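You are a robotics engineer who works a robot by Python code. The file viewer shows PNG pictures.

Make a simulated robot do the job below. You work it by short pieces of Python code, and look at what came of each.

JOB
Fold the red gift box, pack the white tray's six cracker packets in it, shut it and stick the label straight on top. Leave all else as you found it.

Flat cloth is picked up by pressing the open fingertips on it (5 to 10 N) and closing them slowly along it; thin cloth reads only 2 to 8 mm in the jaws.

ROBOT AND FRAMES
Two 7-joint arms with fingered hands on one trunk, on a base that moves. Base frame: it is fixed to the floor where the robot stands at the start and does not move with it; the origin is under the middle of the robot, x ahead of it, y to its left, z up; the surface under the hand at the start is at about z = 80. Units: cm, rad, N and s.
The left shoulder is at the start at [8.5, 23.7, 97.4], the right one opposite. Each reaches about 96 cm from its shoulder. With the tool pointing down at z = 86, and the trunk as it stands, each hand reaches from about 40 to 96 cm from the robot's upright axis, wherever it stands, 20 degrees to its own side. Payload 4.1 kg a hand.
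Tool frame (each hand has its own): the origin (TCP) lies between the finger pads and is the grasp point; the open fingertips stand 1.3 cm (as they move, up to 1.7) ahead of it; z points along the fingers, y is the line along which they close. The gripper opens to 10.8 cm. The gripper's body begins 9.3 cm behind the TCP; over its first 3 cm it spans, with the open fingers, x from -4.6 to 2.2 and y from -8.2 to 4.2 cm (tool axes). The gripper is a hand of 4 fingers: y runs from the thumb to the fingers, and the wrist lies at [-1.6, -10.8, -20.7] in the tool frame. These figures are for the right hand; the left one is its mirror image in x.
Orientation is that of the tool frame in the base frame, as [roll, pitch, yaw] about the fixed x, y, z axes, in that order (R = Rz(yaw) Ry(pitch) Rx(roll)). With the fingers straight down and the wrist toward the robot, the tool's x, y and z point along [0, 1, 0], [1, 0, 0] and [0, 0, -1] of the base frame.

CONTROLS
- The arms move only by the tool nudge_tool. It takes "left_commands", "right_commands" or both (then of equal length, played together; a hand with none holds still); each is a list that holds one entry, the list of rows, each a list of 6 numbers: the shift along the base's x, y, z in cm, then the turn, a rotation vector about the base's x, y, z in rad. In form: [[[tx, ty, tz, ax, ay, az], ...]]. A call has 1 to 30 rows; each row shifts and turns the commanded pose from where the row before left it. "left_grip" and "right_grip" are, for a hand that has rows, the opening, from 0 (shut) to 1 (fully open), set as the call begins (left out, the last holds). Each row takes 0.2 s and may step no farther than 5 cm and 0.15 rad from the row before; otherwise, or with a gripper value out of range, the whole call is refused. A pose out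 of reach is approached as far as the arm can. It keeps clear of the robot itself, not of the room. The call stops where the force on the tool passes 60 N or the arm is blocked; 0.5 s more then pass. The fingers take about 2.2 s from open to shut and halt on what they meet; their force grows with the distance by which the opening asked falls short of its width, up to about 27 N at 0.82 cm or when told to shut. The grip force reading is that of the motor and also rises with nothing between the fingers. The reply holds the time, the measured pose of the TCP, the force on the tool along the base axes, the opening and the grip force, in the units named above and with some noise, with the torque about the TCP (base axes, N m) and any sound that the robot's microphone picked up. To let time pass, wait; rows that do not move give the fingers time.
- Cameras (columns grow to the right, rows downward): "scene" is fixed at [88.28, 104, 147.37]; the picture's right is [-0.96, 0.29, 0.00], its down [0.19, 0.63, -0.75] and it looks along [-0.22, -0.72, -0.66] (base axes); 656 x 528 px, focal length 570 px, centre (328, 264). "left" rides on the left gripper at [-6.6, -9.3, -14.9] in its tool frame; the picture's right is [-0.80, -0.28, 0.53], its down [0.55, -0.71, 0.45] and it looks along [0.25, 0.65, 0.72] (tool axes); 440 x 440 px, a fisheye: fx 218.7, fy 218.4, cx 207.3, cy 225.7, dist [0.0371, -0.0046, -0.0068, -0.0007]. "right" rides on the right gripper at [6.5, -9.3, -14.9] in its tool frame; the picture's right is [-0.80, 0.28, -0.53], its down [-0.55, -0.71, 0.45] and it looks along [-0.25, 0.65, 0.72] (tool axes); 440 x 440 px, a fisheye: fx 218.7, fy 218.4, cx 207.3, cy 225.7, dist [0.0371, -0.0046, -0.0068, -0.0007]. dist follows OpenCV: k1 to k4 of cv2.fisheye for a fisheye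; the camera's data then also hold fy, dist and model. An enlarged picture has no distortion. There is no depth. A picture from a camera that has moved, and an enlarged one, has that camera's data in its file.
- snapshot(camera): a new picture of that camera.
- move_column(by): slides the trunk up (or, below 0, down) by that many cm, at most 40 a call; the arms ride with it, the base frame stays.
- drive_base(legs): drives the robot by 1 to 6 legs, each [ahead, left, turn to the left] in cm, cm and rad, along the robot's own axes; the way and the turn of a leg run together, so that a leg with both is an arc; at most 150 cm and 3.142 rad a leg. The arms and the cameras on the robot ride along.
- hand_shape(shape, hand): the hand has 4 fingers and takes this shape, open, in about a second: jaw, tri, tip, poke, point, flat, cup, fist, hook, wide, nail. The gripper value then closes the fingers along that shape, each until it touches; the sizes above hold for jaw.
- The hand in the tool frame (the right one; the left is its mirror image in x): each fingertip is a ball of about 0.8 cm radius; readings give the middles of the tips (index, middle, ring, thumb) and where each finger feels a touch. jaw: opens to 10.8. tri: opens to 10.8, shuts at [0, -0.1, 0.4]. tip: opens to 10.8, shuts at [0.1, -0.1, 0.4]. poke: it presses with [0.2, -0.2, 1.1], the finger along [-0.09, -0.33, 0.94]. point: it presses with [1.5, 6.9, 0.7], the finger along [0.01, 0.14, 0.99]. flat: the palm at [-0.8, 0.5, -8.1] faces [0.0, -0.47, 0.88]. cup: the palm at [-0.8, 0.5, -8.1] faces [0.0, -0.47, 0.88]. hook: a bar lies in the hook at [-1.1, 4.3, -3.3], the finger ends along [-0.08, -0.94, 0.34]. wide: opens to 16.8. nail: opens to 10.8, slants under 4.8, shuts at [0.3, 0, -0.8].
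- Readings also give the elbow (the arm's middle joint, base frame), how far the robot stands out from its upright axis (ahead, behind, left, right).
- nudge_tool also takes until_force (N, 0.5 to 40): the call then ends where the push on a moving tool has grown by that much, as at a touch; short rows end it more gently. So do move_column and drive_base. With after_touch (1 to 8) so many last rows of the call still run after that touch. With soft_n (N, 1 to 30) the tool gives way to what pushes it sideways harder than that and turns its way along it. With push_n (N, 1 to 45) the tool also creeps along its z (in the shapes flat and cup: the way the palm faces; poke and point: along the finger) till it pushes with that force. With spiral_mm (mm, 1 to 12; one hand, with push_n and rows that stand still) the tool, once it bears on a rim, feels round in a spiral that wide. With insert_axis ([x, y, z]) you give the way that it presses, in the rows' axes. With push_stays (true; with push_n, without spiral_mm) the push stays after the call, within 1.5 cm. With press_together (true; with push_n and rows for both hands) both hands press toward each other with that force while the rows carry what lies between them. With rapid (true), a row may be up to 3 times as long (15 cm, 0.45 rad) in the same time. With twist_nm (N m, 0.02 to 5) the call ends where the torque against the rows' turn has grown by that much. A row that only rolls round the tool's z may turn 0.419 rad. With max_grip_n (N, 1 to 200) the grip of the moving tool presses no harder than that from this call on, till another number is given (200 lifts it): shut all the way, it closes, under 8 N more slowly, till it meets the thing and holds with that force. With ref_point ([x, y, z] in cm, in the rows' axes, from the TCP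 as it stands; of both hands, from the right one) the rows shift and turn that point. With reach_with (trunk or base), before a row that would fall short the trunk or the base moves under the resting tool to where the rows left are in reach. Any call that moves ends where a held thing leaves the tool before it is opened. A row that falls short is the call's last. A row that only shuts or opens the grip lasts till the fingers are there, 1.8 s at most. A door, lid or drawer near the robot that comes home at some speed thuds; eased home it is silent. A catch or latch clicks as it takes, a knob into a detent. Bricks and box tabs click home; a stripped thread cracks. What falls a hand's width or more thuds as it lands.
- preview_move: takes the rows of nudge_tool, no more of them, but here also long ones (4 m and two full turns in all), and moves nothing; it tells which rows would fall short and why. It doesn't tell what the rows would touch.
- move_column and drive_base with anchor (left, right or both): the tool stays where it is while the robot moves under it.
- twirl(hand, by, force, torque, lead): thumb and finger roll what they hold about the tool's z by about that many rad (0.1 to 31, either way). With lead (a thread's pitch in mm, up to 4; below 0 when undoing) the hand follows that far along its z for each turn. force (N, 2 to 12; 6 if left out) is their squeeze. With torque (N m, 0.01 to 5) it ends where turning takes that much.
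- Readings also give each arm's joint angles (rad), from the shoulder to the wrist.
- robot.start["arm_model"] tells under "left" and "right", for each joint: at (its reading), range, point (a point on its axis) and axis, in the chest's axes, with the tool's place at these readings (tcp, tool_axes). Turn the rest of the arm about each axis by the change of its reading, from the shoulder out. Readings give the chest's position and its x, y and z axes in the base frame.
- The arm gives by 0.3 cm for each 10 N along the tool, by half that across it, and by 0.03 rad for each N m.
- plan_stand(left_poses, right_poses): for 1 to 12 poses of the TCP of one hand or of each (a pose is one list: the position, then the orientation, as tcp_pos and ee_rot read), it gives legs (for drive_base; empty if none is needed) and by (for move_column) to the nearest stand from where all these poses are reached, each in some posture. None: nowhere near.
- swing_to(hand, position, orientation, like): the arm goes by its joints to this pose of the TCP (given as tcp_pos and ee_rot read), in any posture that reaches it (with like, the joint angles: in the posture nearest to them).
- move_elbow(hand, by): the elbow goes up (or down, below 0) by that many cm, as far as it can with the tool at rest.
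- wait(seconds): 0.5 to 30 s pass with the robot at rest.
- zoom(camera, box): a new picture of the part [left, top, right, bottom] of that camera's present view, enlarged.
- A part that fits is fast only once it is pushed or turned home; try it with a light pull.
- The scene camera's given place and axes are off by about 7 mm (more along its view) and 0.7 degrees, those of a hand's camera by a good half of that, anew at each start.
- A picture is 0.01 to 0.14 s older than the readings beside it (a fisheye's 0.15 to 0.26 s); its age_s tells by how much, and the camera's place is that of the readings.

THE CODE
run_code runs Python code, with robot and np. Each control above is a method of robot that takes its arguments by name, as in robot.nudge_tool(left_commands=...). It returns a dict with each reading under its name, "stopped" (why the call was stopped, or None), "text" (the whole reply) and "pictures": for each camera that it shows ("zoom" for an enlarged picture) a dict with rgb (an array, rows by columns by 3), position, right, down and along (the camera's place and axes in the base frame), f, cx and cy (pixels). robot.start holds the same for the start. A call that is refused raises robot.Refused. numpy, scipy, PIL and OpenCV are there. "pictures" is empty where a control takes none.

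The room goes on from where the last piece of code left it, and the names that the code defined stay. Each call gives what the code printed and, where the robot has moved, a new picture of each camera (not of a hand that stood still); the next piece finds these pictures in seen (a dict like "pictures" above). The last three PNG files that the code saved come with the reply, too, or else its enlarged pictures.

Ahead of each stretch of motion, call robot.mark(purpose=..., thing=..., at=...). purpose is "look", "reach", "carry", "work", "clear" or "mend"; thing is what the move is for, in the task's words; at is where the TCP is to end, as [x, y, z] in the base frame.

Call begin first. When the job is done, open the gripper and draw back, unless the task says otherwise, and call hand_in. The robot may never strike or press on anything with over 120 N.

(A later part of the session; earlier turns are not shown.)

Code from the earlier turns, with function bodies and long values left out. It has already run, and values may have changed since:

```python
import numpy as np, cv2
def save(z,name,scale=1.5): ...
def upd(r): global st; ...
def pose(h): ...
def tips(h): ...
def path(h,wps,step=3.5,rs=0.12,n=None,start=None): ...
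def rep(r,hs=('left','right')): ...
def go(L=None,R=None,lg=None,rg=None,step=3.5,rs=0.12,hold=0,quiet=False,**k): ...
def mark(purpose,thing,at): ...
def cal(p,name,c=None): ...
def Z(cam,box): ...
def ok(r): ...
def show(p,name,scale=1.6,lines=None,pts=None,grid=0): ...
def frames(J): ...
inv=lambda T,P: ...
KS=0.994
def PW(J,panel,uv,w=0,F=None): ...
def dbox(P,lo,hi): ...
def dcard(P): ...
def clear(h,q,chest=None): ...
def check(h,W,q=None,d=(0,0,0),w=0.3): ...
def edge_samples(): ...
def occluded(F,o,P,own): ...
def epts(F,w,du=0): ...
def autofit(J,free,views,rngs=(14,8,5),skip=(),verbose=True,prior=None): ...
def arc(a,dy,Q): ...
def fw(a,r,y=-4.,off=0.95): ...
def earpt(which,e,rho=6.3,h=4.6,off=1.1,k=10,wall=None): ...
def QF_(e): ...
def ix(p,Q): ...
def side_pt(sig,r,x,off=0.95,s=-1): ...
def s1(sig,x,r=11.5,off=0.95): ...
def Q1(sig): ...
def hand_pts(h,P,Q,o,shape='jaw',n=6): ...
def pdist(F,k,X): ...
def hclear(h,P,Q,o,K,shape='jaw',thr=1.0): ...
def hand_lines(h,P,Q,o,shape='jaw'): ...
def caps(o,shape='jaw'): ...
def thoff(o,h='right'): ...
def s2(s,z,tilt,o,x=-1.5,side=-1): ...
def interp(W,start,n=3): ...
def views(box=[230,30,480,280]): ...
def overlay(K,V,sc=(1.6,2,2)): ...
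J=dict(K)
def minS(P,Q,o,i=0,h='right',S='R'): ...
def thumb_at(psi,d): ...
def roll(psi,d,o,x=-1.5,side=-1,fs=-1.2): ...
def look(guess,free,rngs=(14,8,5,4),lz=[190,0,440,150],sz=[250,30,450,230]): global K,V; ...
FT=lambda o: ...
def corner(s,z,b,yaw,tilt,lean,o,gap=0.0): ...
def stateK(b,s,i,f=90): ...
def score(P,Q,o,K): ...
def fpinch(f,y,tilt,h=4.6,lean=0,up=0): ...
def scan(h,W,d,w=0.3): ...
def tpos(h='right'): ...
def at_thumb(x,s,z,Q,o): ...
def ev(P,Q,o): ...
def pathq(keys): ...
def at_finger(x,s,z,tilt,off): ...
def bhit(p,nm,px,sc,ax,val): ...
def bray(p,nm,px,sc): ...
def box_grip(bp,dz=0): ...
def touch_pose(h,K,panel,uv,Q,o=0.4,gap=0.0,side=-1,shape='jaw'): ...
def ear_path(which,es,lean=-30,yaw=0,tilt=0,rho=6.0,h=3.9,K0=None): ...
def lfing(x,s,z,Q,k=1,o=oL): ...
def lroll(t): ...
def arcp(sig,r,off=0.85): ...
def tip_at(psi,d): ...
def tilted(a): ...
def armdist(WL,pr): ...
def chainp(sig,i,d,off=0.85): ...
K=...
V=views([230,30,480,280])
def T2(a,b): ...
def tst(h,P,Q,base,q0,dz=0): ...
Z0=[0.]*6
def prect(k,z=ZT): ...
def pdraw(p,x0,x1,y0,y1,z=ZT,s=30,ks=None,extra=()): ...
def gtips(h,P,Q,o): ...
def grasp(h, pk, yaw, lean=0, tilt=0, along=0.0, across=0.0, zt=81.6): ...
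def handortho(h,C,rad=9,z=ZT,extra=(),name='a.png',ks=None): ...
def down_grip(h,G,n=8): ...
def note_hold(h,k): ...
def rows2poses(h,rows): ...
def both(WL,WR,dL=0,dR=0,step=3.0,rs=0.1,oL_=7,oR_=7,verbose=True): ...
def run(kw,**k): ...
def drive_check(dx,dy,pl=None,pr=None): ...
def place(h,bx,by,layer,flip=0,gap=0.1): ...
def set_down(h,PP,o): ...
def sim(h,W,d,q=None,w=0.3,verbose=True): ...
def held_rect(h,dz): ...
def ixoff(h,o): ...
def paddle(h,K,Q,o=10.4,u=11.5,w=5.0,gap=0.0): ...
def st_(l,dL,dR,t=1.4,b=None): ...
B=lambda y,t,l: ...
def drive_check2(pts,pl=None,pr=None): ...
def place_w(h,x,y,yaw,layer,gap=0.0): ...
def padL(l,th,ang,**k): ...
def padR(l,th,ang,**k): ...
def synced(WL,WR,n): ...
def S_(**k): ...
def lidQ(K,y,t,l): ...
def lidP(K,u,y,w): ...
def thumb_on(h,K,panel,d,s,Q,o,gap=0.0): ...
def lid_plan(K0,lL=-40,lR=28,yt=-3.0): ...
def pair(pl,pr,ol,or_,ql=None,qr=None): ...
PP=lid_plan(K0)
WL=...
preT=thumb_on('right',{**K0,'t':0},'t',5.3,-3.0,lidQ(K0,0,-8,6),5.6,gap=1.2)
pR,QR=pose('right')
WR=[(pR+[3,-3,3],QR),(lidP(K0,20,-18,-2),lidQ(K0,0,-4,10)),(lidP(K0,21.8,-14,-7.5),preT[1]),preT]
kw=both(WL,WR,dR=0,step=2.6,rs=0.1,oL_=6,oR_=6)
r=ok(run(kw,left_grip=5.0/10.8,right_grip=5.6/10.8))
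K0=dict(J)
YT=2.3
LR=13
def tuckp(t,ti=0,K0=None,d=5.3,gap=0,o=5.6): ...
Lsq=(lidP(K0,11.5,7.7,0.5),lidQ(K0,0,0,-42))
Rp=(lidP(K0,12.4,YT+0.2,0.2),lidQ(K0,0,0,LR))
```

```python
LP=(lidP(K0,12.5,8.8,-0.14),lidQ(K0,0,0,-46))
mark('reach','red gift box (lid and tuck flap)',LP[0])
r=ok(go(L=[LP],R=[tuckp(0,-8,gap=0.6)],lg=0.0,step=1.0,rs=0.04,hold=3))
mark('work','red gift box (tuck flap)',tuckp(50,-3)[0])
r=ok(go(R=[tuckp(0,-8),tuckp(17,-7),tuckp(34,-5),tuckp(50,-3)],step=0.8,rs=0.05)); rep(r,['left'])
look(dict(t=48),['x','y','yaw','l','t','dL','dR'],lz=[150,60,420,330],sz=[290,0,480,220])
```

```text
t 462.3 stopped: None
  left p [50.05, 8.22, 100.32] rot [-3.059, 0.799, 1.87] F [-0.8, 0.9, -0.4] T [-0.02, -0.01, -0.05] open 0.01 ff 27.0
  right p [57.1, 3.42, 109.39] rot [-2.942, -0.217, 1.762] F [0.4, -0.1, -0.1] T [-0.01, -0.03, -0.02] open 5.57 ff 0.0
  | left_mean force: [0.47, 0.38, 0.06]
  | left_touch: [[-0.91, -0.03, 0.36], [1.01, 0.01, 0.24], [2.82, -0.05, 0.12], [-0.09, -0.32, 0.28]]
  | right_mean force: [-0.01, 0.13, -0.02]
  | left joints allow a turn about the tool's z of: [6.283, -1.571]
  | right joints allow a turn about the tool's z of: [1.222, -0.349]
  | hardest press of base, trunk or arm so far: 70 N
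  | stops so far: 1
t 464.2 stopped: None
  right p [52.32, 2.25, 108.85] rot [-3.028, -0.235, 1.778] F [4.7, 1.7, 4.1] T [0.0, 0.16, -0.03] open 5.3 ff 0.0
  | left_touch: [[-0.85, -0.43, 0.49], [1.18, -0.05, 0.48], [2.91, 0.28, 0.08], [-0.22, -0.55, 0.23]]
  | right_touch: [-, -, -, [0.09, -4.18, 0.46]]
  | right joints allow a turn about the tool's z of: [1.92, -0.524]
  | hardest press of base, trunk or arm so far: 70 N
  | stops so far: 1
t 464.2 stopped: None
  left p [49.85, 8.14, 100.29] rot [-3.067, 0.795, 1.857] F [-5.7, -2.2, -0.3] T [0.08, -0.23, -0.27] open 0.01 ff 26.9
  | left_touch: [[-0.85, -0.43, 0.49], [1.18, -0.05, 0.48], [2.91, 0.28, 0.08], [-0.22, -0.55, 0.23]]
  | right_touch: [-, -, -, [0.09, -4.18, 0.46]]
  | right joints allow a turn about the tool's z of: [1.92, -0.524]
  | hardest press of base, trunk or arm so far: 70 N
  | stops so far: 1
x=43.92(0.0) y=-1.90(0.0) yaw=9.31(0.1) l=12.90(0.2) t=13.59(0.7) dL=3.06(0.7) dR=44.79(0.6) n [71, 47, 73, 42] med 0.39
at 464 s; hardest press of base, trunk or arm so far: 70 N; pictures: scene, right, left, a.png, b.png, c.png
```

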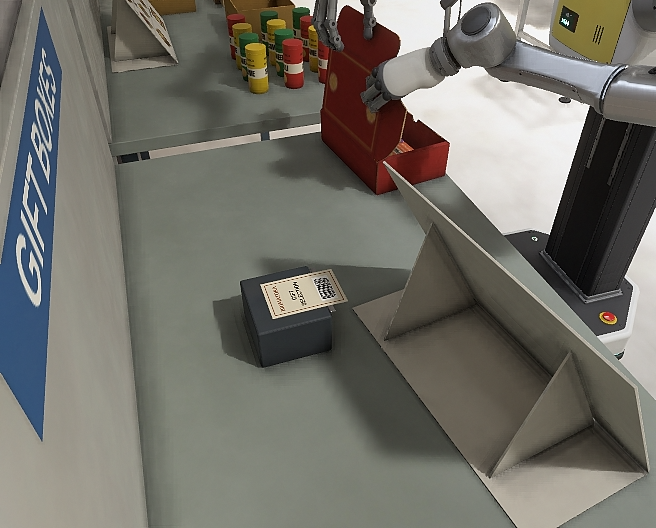

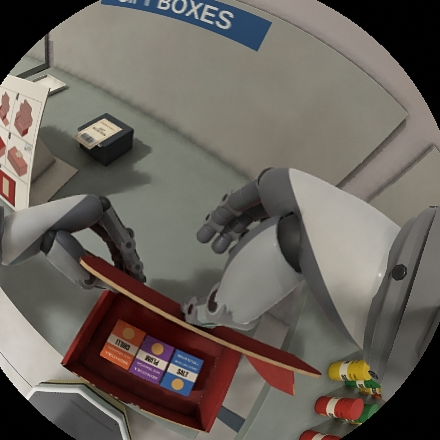

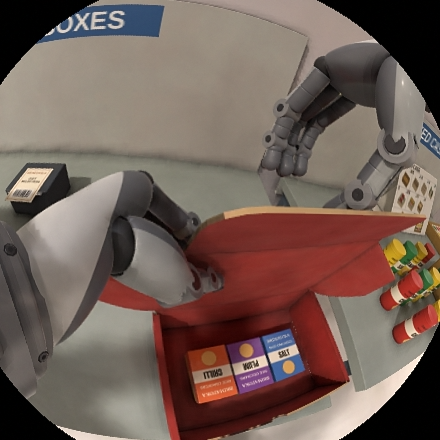

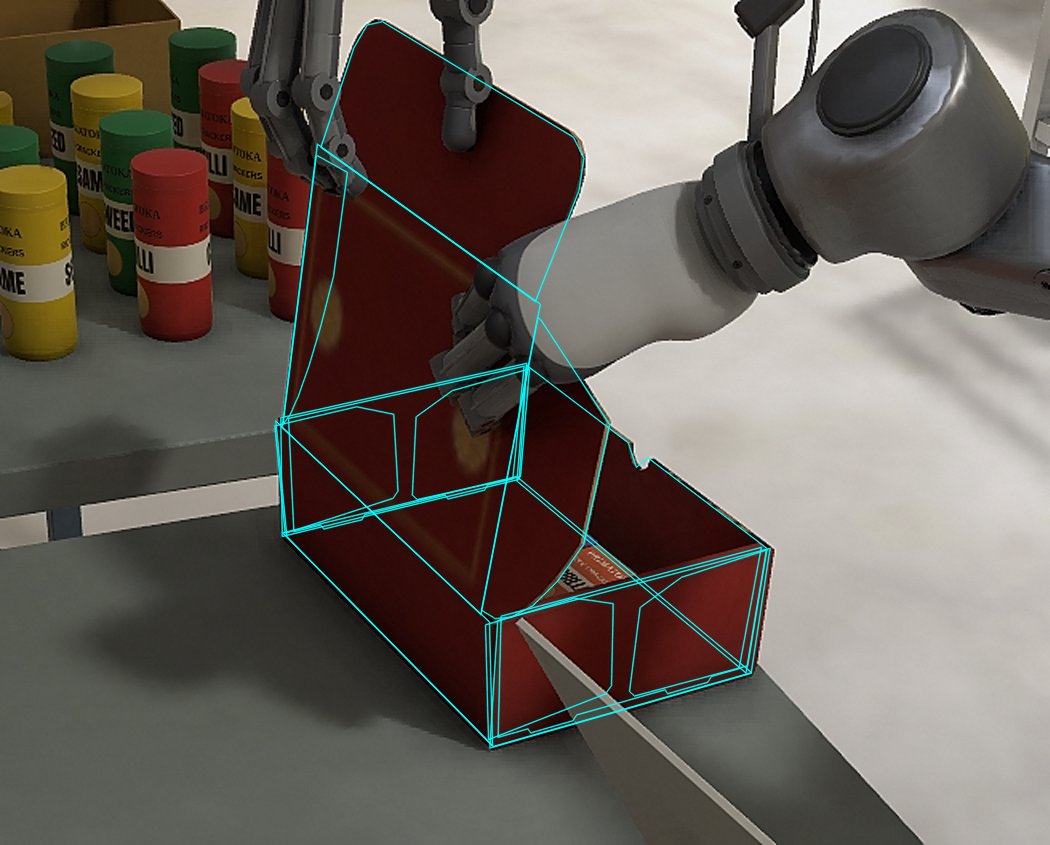

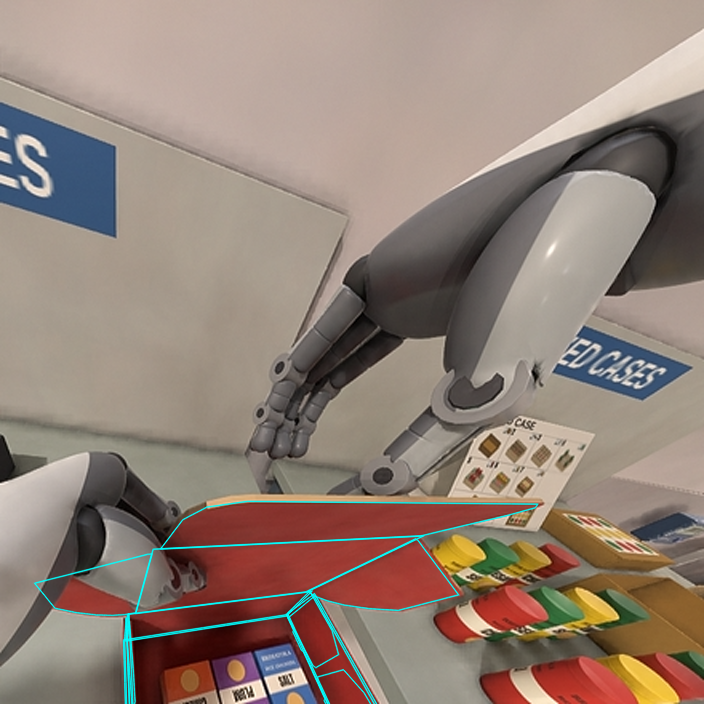

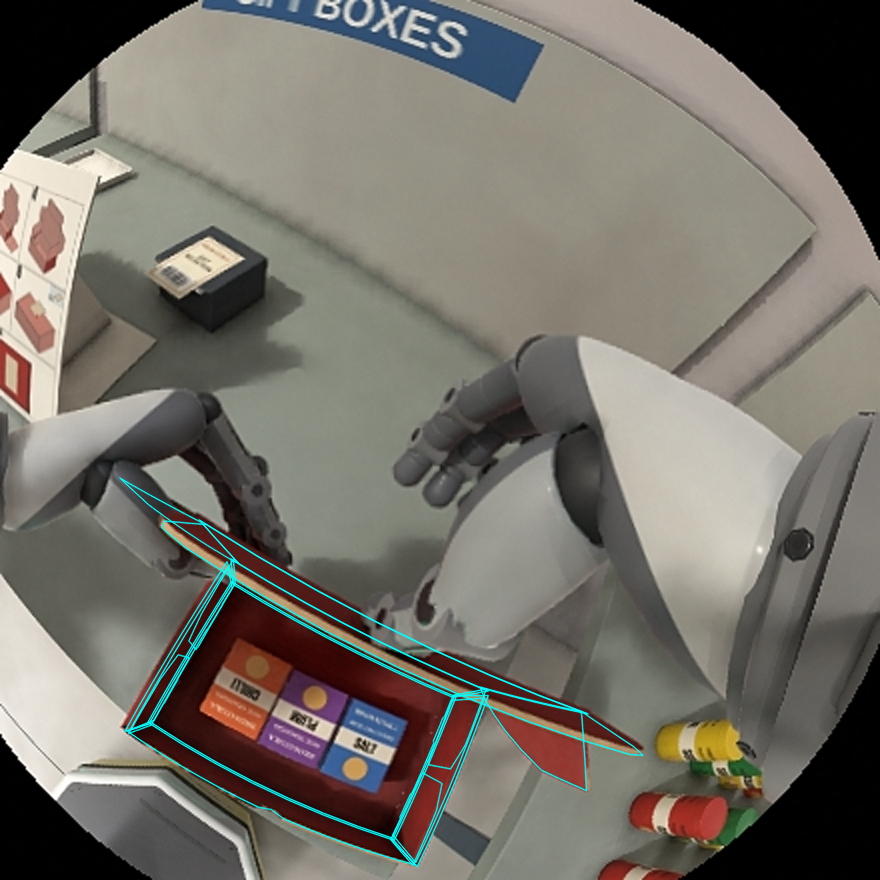

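```python
save(Z('left',[140,190,260,310]),'a.png',2); save(Z('right',[20,190,160,320]),'b.png',2); save(Z('scene',[350,25,440,125]),'c.png',1.6)
print(hclear('left',*pose('left'),0.2,K,thr=2),hclear('right',*pose('right'),5.4,K,thr=2))
print(inv(frames(K)['t'],tips('right'))-[32.85*KS,0,0]); print(inv(frames(K)['l'],tips('left'))-[16.35*KS,0,0])
```

```text
{'l': ('ri3', -0.4), 't': ('th0', 0.8), 'dL': ('ri3', 0.4)} {'t': ('th2', -0.5)}
[[ 1.74  3.96 -6.92]
 [ 1.3   2.16 -6.8 ]
 [ 1.14  0.29 -7.1 ]
 [ 4.75  2.23 -0.9 ]]
[[12.82  8.09 -0.55]
 [11.47  9.44 -0.65]
 [10.28 10.83 -0.59]
 [12.49  8.55  0.65]]
at 464 s; hardest press of base, trunk or arm so far: 70 N; pictures: a.png, b.png, c.png
```

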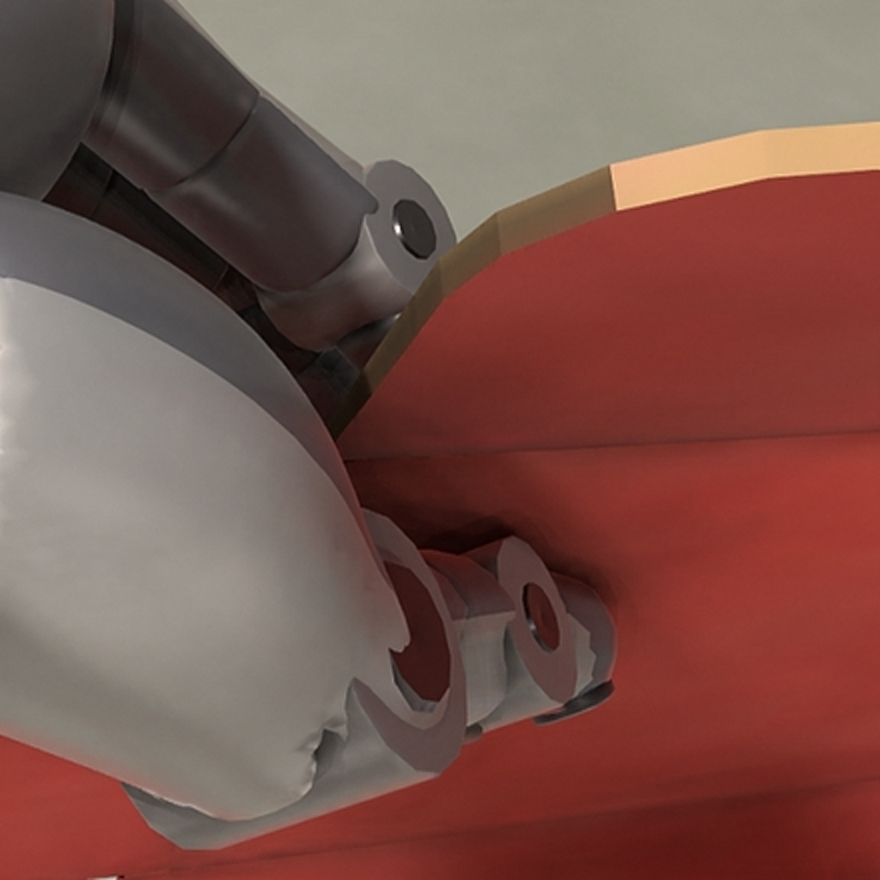

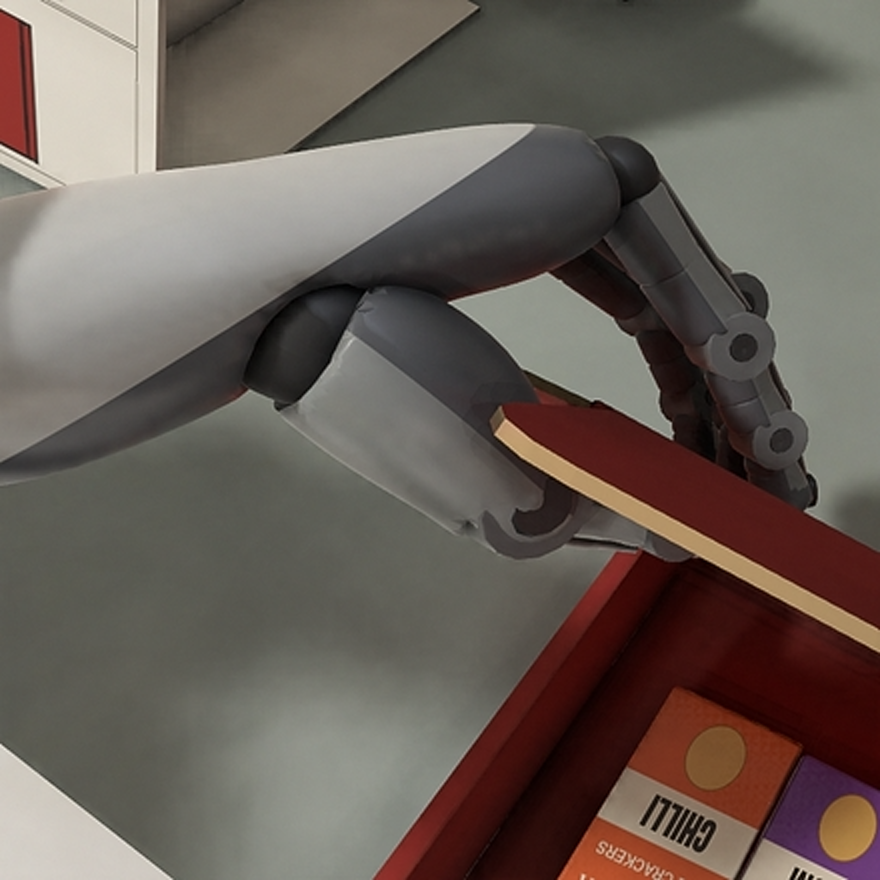

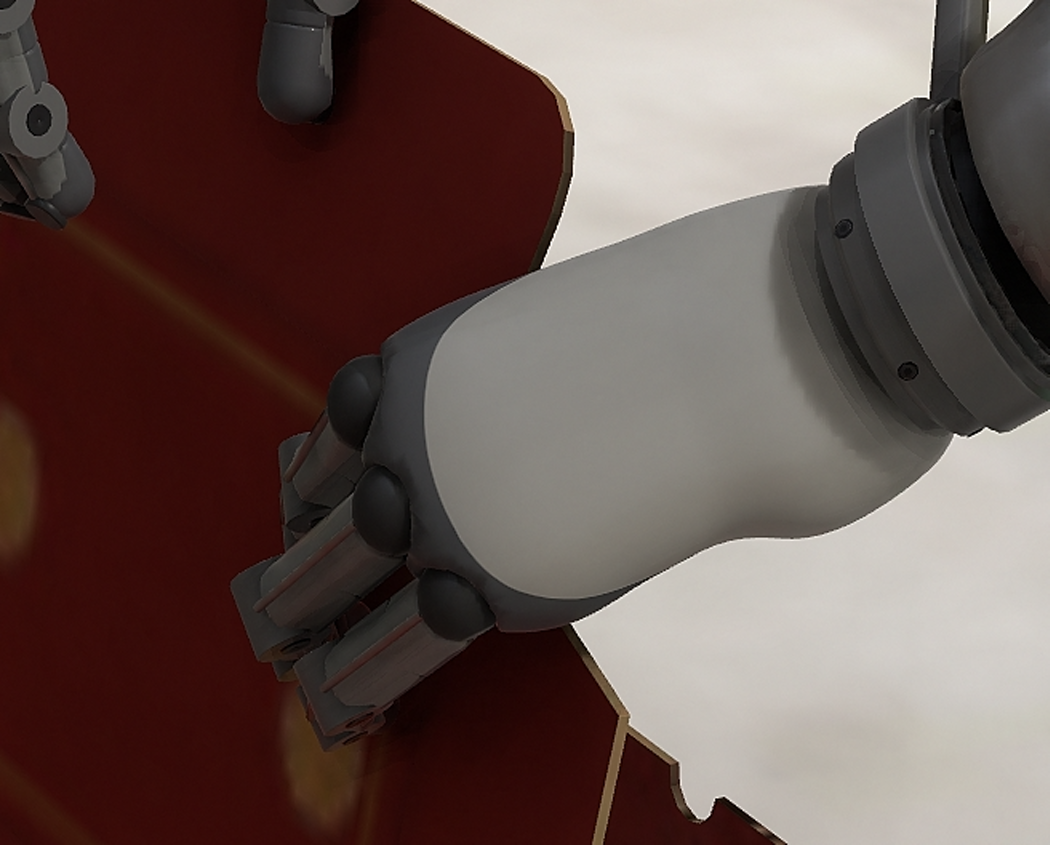

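```python
J.update(K); BP=np.array([J['x'],J['y'],J['yaw']])
QR_=pose('right')[1]
def tuckq(t,d,Q,K0=None,o=5.4,y=YT): return thumb_on('right',{**(K0 or J),'t':t},'t',d,y,Q,o)
print(pose('right')[0],tuckq(13.6,4.75,QR_)[0])
off0=pose('right')[0]-tuckq(13.6,4.75,QR_)[0]
W=[(tuckq(t,d,QR_)[0]+off0,QR_) for t,d in ((24,4.6),(35,4.5),(46,4.45))]
mark('work','red gift box (tuck flap)',W[-1][0])
r=ok(go(R=W,step=0.6,rs=0.05)); rep(r,['left'])
look(dict(t=44),['x','y','yaw','l','t','dL','dR'],lz=[150,130,400,380],sz=[290,0,480,220])
print(inv(frames(K)['t'],tips('right'))-[32.85*KS,0,0])
```

```text
[ 52.32   2.25 108.85] [ 52.79   2.31 109.06]
t 466.0 stopped: None
  right p [50.25, 2.0, 107.72] rot [-3.029, -0.237, 1.774] F [6.9, 3.8, 4.3] T [0.01, 0.17, -0.08] open 5.75 ff 0.1
  | left_touch: [[-0.54, -0.59, 0.32], [1.12, 0.05, 0.44], [2.86, 0.52, 0.14], [-0.21, -0.72, 0.28]]
  | right_touch: [-, -, -, [0.03, -4.11, 1.27]]
  | right joints allow a turn about the tool's z of: [2.094, -0.524]
  | hardest press of base, trunk or arm so far: 70 N
  | stops so far: 1
t 466.0 stopped: None
  left p [49.82, 7.84, 100.21] rot [-3.067, 0.805, 1.852] F [-7.2, -3.1, 0.5] T [0.01, -0.38, -0.27] open 0.01 ff 26.7
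  | left_touch: [[-0.54, -0.59, 0.32], [1.12, 0.05, 0.44], [2.86, 0.52, 0.14], [-0.21, -0.72, 0.28]]
  | right_touch: [-, -, -, [0.03, -4.11, 1.27]]
  | right joints allow a turn about the tool's z of: [2.094, -0.524]
  | hardest press of base, trunk or arm so far: 70 N
  | stops so far: 1
x=44.68(0.0) y=-1.72(0.0) yaw=6.11(0.1) l=19.35(0.1) t=33.37(0.3) dL=3.52(0.7) dR=23.68(1.2) n [60, 52, 52, 29] med 0.32
[[-0.98  4.51 -5.56]
 [-1.4   2.72 -5.32]
 [-1.74  0.87 -5.58]
 [ 4.48  2.29 -1.29]]
at 466 s; hardest press of base, trunk or arm so far: 70 N; pictures: scene, right, a.png, b.png, c.png
```

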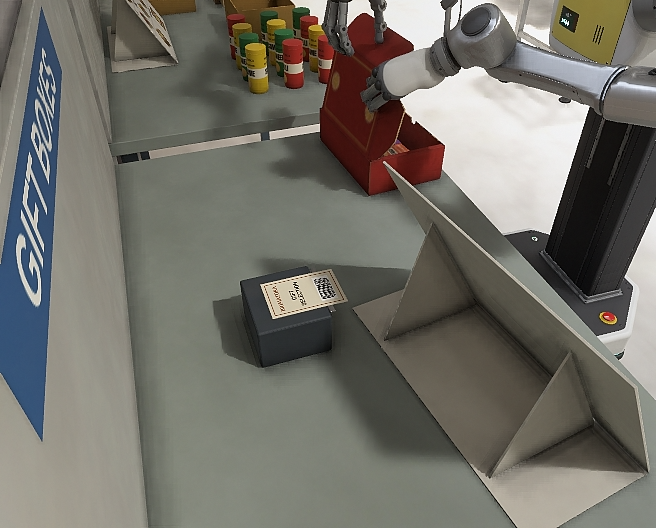

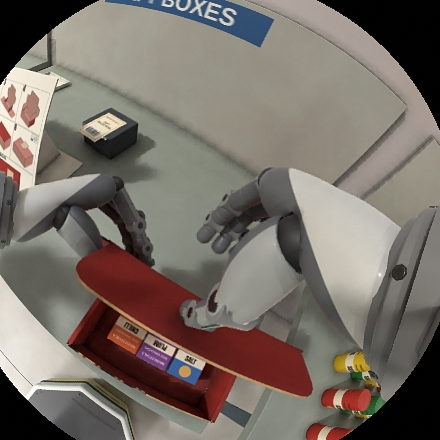

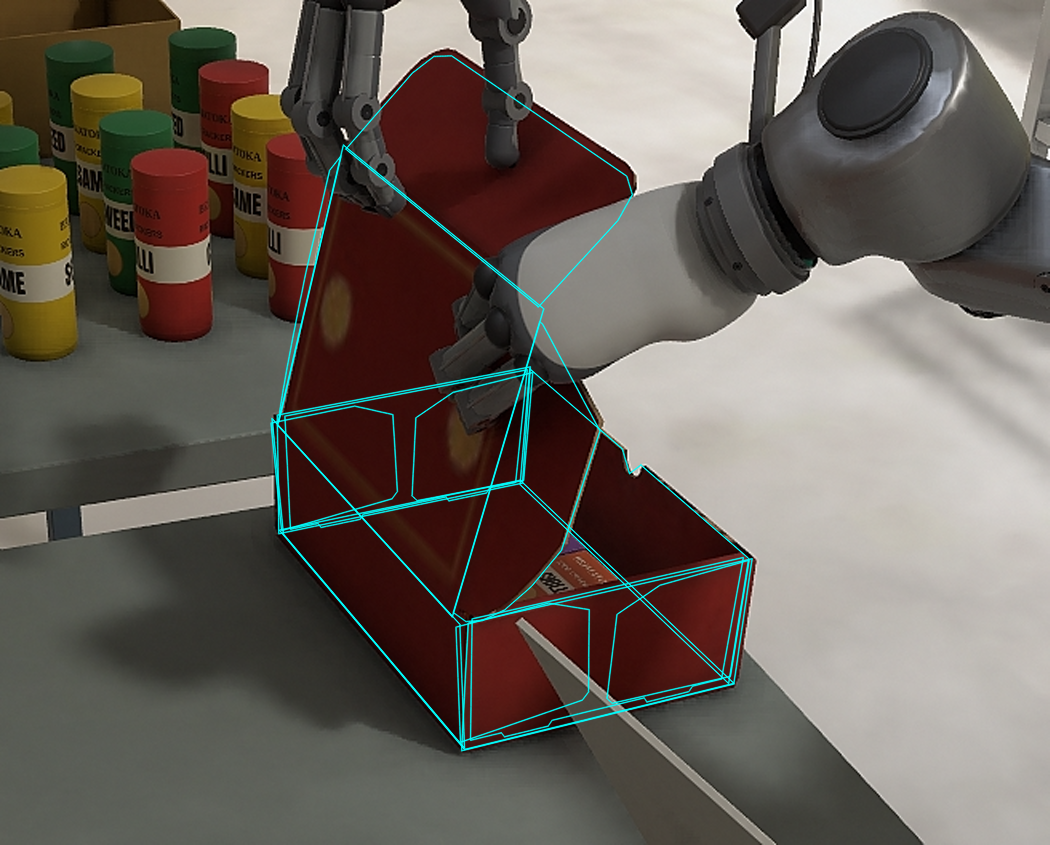

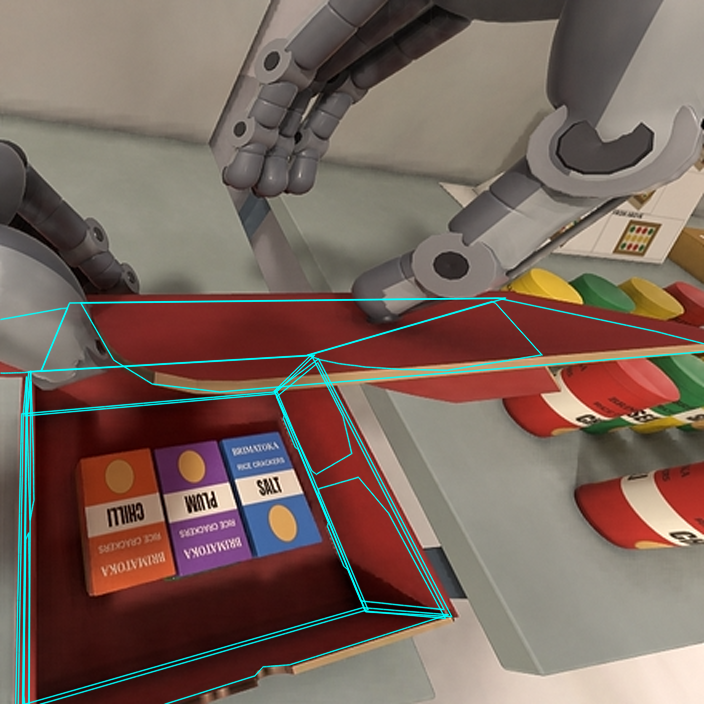

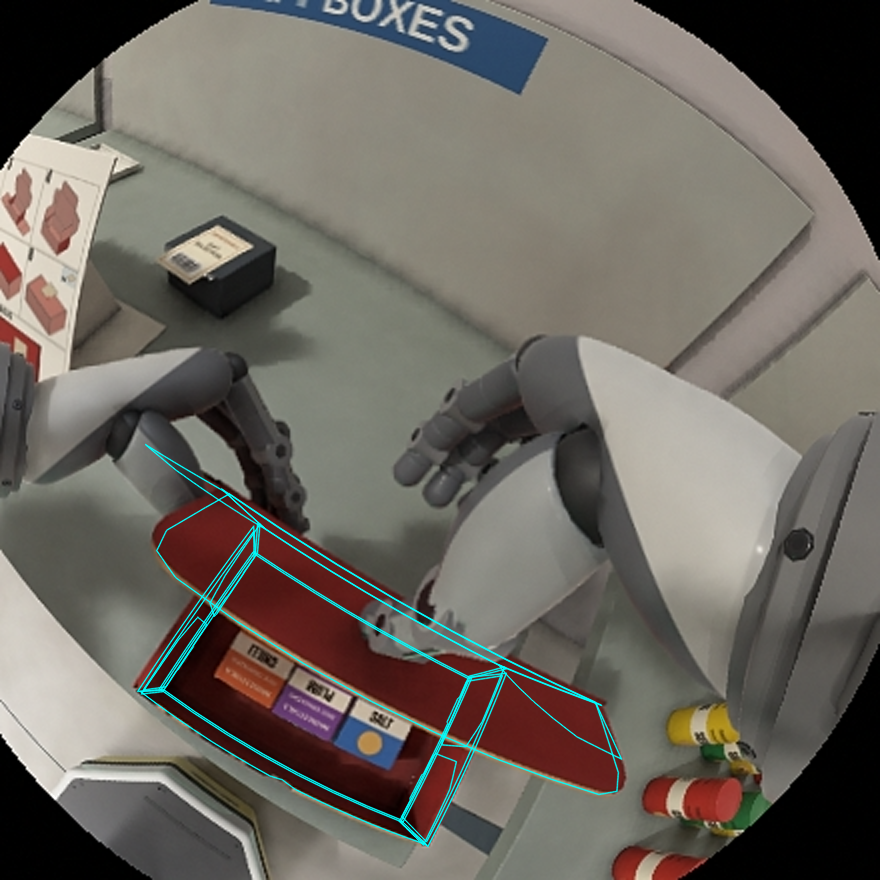

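```python
r=upd(robot.wait(seconds=1.0)); rep(r)
save(Z('left',[160,235,240,315]),'a.png',2); save(Z('right',[60,215,150,295]),'b.png',2)
J2=dict(K); J2['dR']=44
print(hclear('left',*pose('left'),0.2,J2,thr=2))
print(PW(J2,'t',[[32.85,11.6,0],[35,11.6,0],[38.2,11.6,0]]).round(1)); P,Q=pose('left'); print(((PW(J2,'t',[[32.85,11.6,0],[34,11.6,0],[35,11.6,0],[36.5,11.6,0],[38.2,11.6,0]])-P)@Q).round(1))
show(cal(Z('left',[120,170,280,330]),'left'),'c.png',2,pts=hand_pts('left',P,Q,0.2)[0],lines=[PW(J2,'t',[[32.85,11.6,0],[38.2,11.6,0]])])
```

```text
t 467.0 stopped: None
  left p [49.91, 7.9, 100.18] rot [-3.067, 0.806, 1.852] F [-7.0, -3.6, -0.7] T [-0.01, -0.34, -0.3] open 0.01 ff 27.0
  right p [50.23, 1.99, 107.68] rot [-3.031, -0.235, 1.775] F [5.7, 2.7, 4.4] T [-0.01, 0.18, -0.07] open 5.78 ff 0.0
  | left_mean force: [-6.78, -3.68, -0.24]
  | left_touch: [[-0.66, -0.39, 0.36], [1.17, 0.09, 0.36], [2.88, 0.58, 0.11], [-0.27, -0.71, 0.36]]
  | right_mean force: [6.5, 2.98, 4.48]
  | right_touch: [-, -, -, [0.06, -3.99, 1.34]]
  | hardest press of base, trunk or arm so far: 70 N
  | stops so far: 1
{'l': ('ri3', -0.6), 't': ('th0', -0.2), 'dL': ('ri3', 0.2)}
[[ 48.3  10.3 103.7]
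 [ 46.7  10.1 105.1]
 [ 44.3   9.8 107.2]]
[[-0.6 -1.3 -4.3]
 [-1.1 -2.1 -4.9]
 [-1.5 -2.9 -5.4]
 [-2.1 -4.1 -6.1]
 [-2.7 -5.4 -7. ]]
at 467 s; hardest press of base, trunk or arm so far: 70 N; pictures: scene, a.png, b.png, c.png
```

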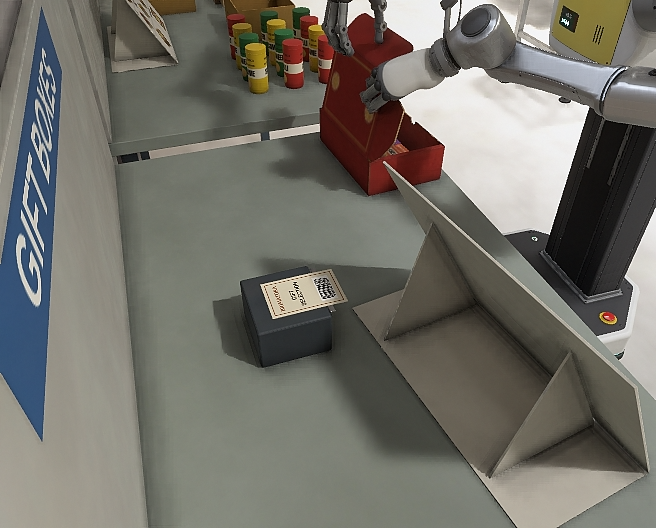

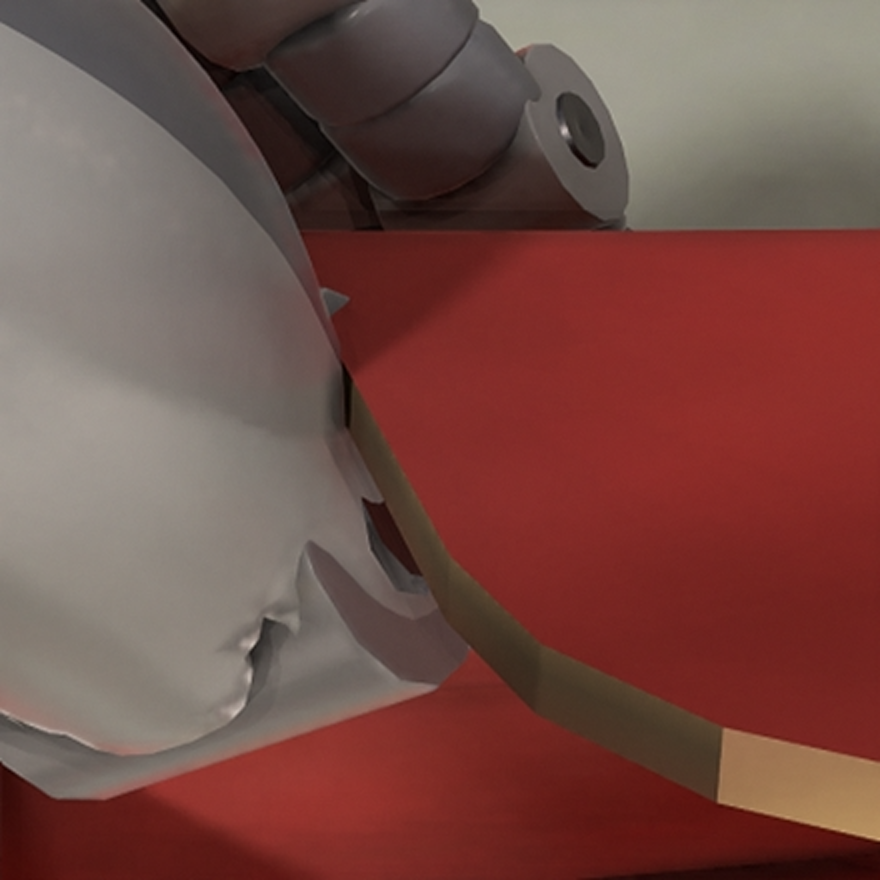

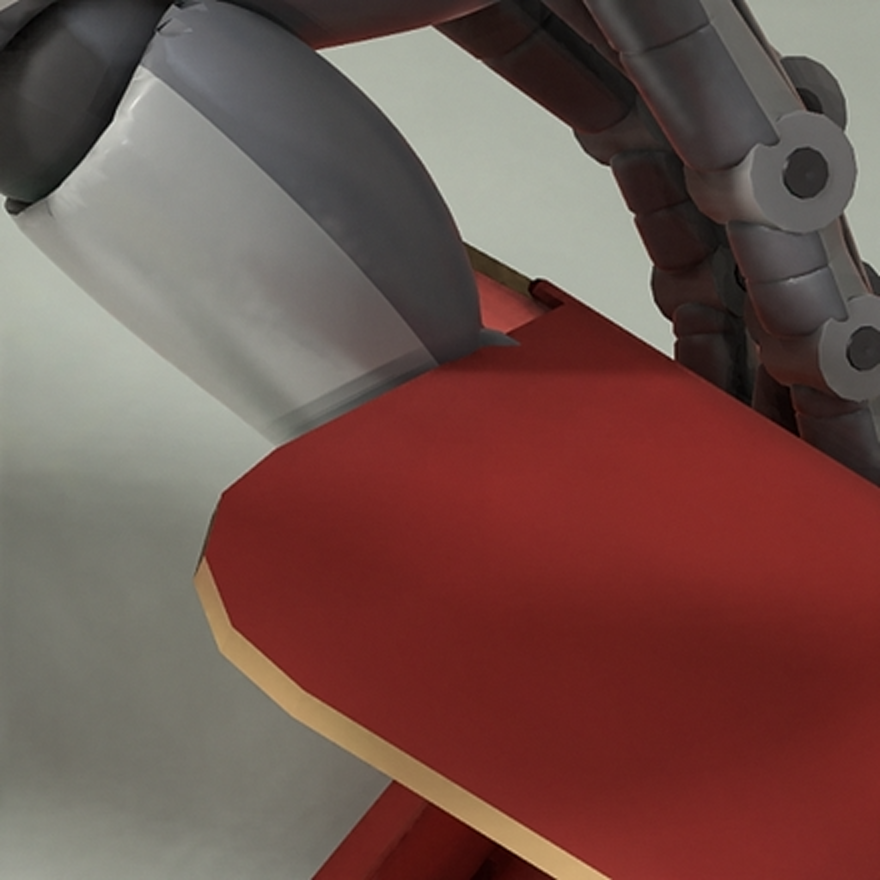

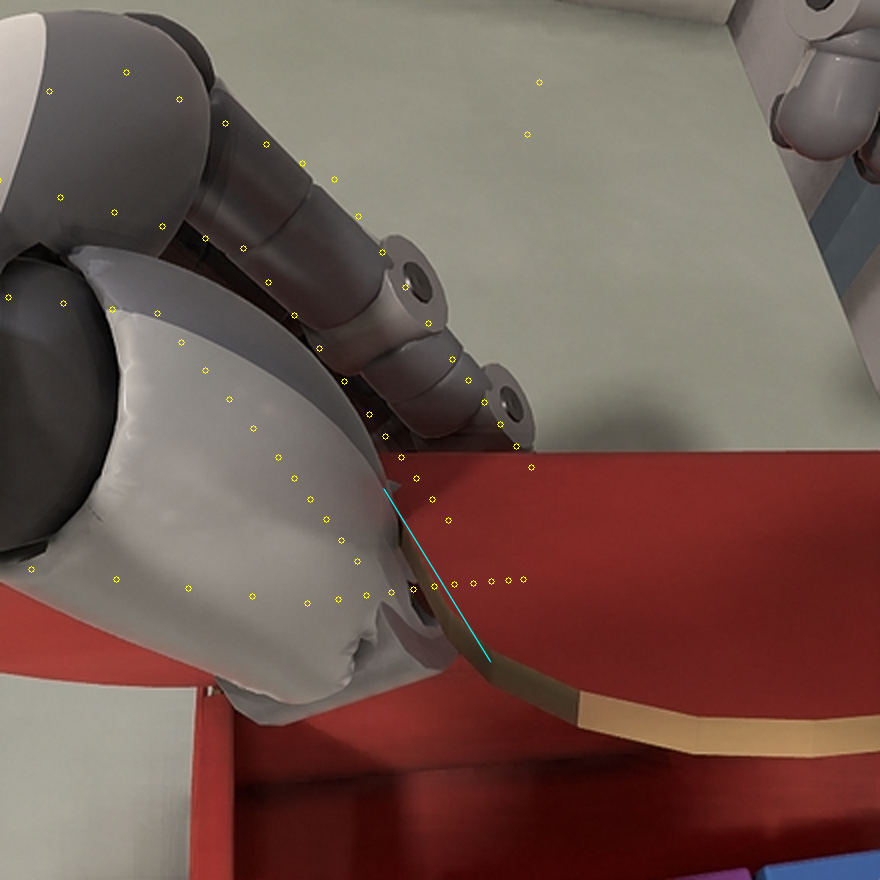

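```python
J.update(K); J.update(dR=44,t=32); BP=np.array([J['x'],J['y'],J['yaw']])
Fl=frames(J)['l'][:3,:3]; eu,ey,ew=Fl.T
pL,QL=pose('left'); pR,QR_=pose('right')
off0=pR-tuckq(32,4.48,QR_,o=5.7)[0]; print(off0)
yb=QL[:,1]
Lr=[list(np.r_[yb*0.35,0,0,0]),list(np.r_[yb*0.4,0,0,0])]+[list(np.r_[ey*0.6-eu*0.1+yb*0.06,0,0,0])]*4
W=[(tuckq(t,d,QR_,o=5.7)[0]+off0,QR_) for t,d in ((45,4.35),(58,4.25),(72,4.2))]
Rr=[Z0]*4+path('right',W,n=7); Lr=Lr+[Z0]*(len(Rr)-len(Lr))
print(hclear('left',*rows2poses('left',Lr)[-1],1.6,{**J,'t':72},thr=1.5),hclear('right',*W[-1],5.7,{**J,'t':72},thr=1.5))
mark('work','red gift box (tuck flap)',W[-1][0])
r=ok(run(dict(left_commands=[Lr],right_commands=[Rr]),left_grip=1.6/10.8))
look(dict(t=68),['x','y','yaw','l','t','dL'],lz=[150,130,400,380],sz=[290,0,480,220])
print(inv(frames(K)['t'],tips('right'))-[32.85*KS,0,0]); print(inv(frames(K)['l'],tips('left'))-[16.35*KS,0,0])
```

```text
[-0.13  0.14 -0.03]
{'l': ('th2', -0.6), 't': ('th1', 1.5), 'dL': ('th1', -0.4)} {'t': ('th2', 0.0)}
t 469.6 stopped: None
  left p [50.82, 10.77, 99.92] rot [-3.049, 0.802, 1.875] F [-3.8, -1.3, -3.1] T [0.01, -0.06, -0.02] open 1.56 ff 0.0
  right p [48.54, 1.88, 105.16] rot [-3.023, -0.235, 1.78] F [2.2, 1.8, 7.8] T [-0.15, 0.26, -0.04] open 5.59 ff 0.0
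  | left_touch: [-, -, -, [-0.31, -1.11, 0.17]]
  | right_touch: [-, -, -, [-0.91, -3.76, 1.11]]
  | left joints allow a turn about the tool's z of: [6.283, -2.443]
  | right joints allow a turn about the tool's z of: [2.269, -0.524]
  | hardest press of base, trunk or arm so far: 70 N
  | stops so far: 1
x=45.33(0.0) y=-1.37(0.0) yaw=-0.67(0.2) l=25.74(0.2) t=53.23(0.5) dL=24.99(1.6) n [40, 41, 43, 26] med 0.64
[[-2.65  5.09 -2.29]
 [-3.14  3.33 -1.95]
 [-3.78  1.56 -2.1 ]
 [ 3.86  2.15 -1.19]]
[[12.09 11.77 -2.58]
 [10.99 12.97 -1.82]
 [10.13 14.45 -1.1 ]
 [13.   11.6   0.51]]
at 470 s; hardest press of base, trunk or arm so far: 70 N; pictures: scene, right, left, a.png, b.png, c.png
```

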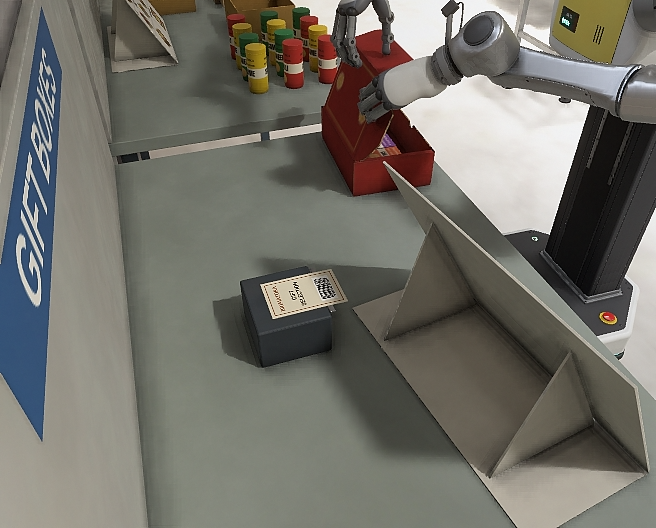

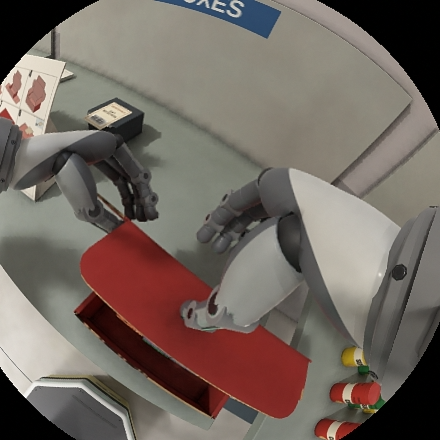

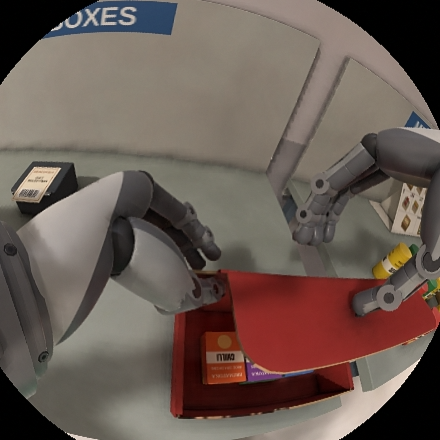

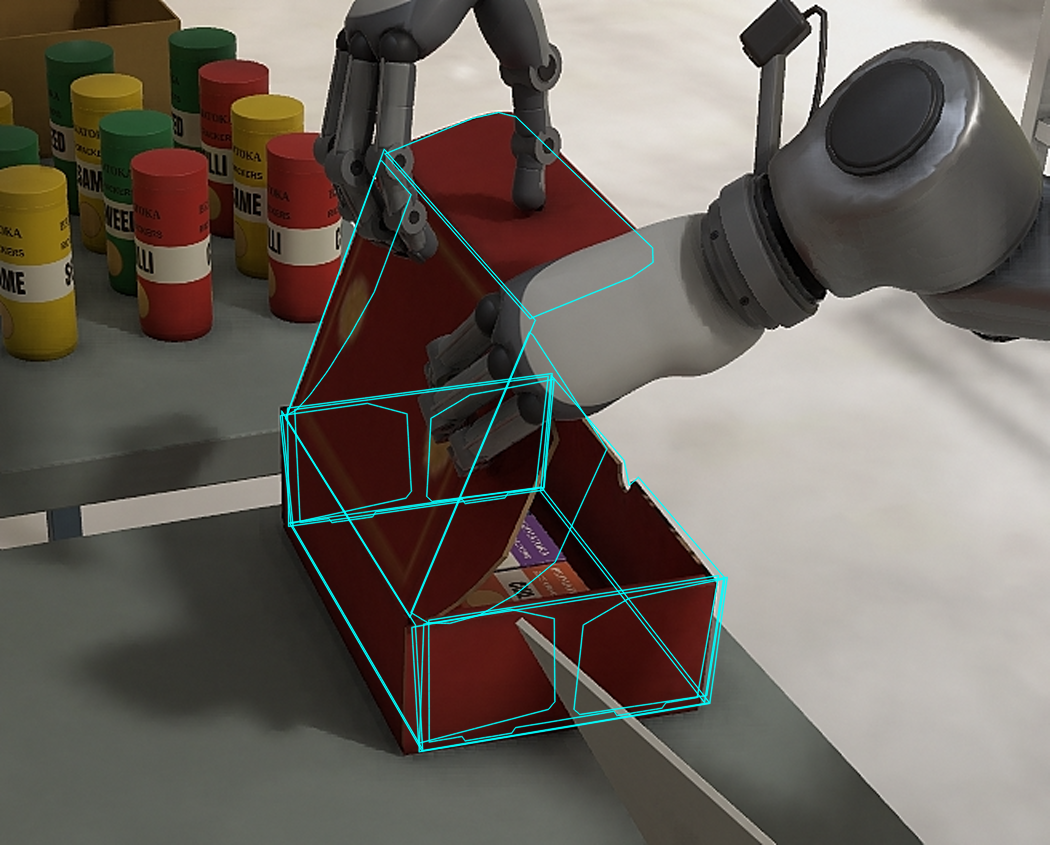

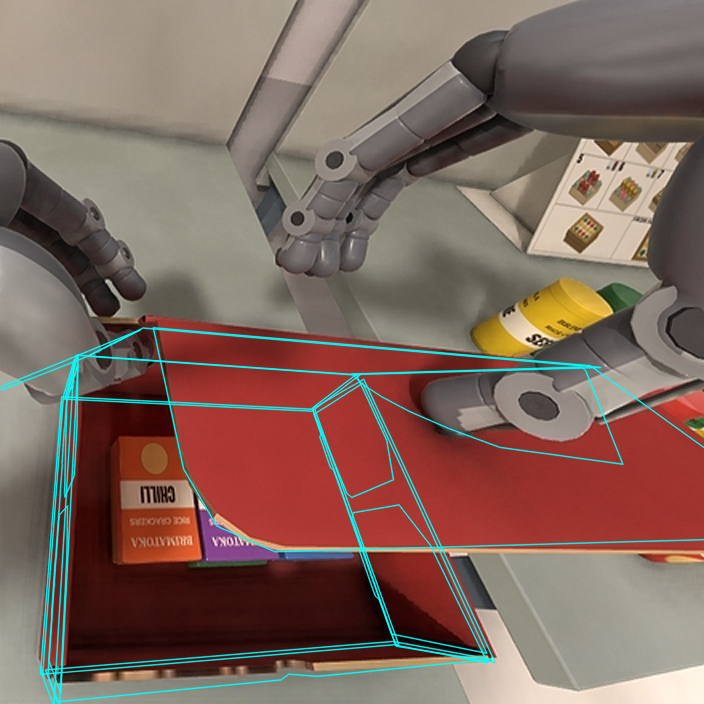

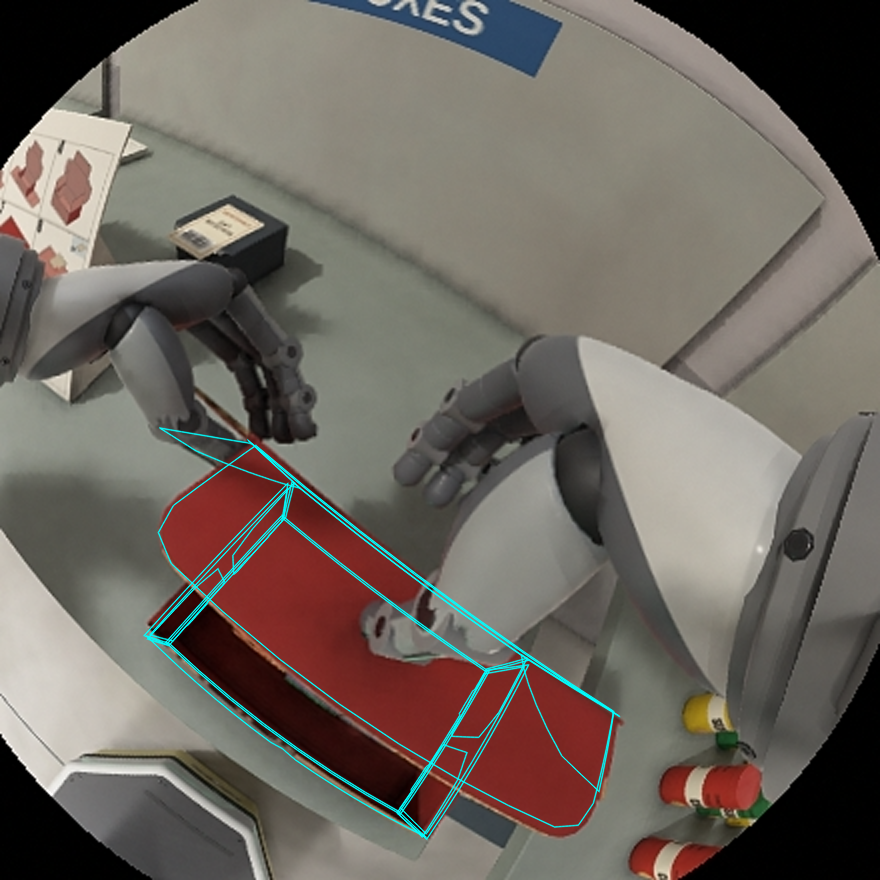

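```python
K1=dict(K); K1.update(dL=-3,x=45.9,l=28,yaw=-1.5,t=52)
K=autofit(K1,['x','y','yaw','b','l','t','dL'],V,rngs=(12,8,5,4)); overlay(K,[V[0],V[3],V[2]],(1.6,1.6,2))
print(inv(frames(K)['t'],tips('right'))-[32.85*KS,0,0]); print(inv(frames(K)['l'],tips('left'))-[16.35*KS,0,0]); print(inv(frames(K)['l'],tips('right'))-[16.35*KS,0,0])
```

```text
x=45.88(0.0) y=-1.45(0.0) yaw=-1.96(0.1) b=91.86(0.4) l=18.32(0.6) t=56.06(0.5) dL=-3.38(4.1) n [73, 43, 36, 42] med 0.31
[[-2.77  5.29 -2.1 ]
 [-3.28  3.54 -1.75]
 [-3.96  1.78 -1.89]
 [ 3.72  2.2  -1.24]]
[[12.08 11.99 -2.48]
 [10.98 13.17 -1.71]
 [10.11 14.65 -0.97]
 [12.94 11.75  0.62]]
[[16.47  5.29 -3.54]
 [15.9   3.54 -3.77]
 [15.63  1.78 -4.41]
 [19.38  2.2   2.32]]
at 470 s; hardest press of base, trunk or arm so far: 70 N; pictures: a.png, b.png, c.png
```

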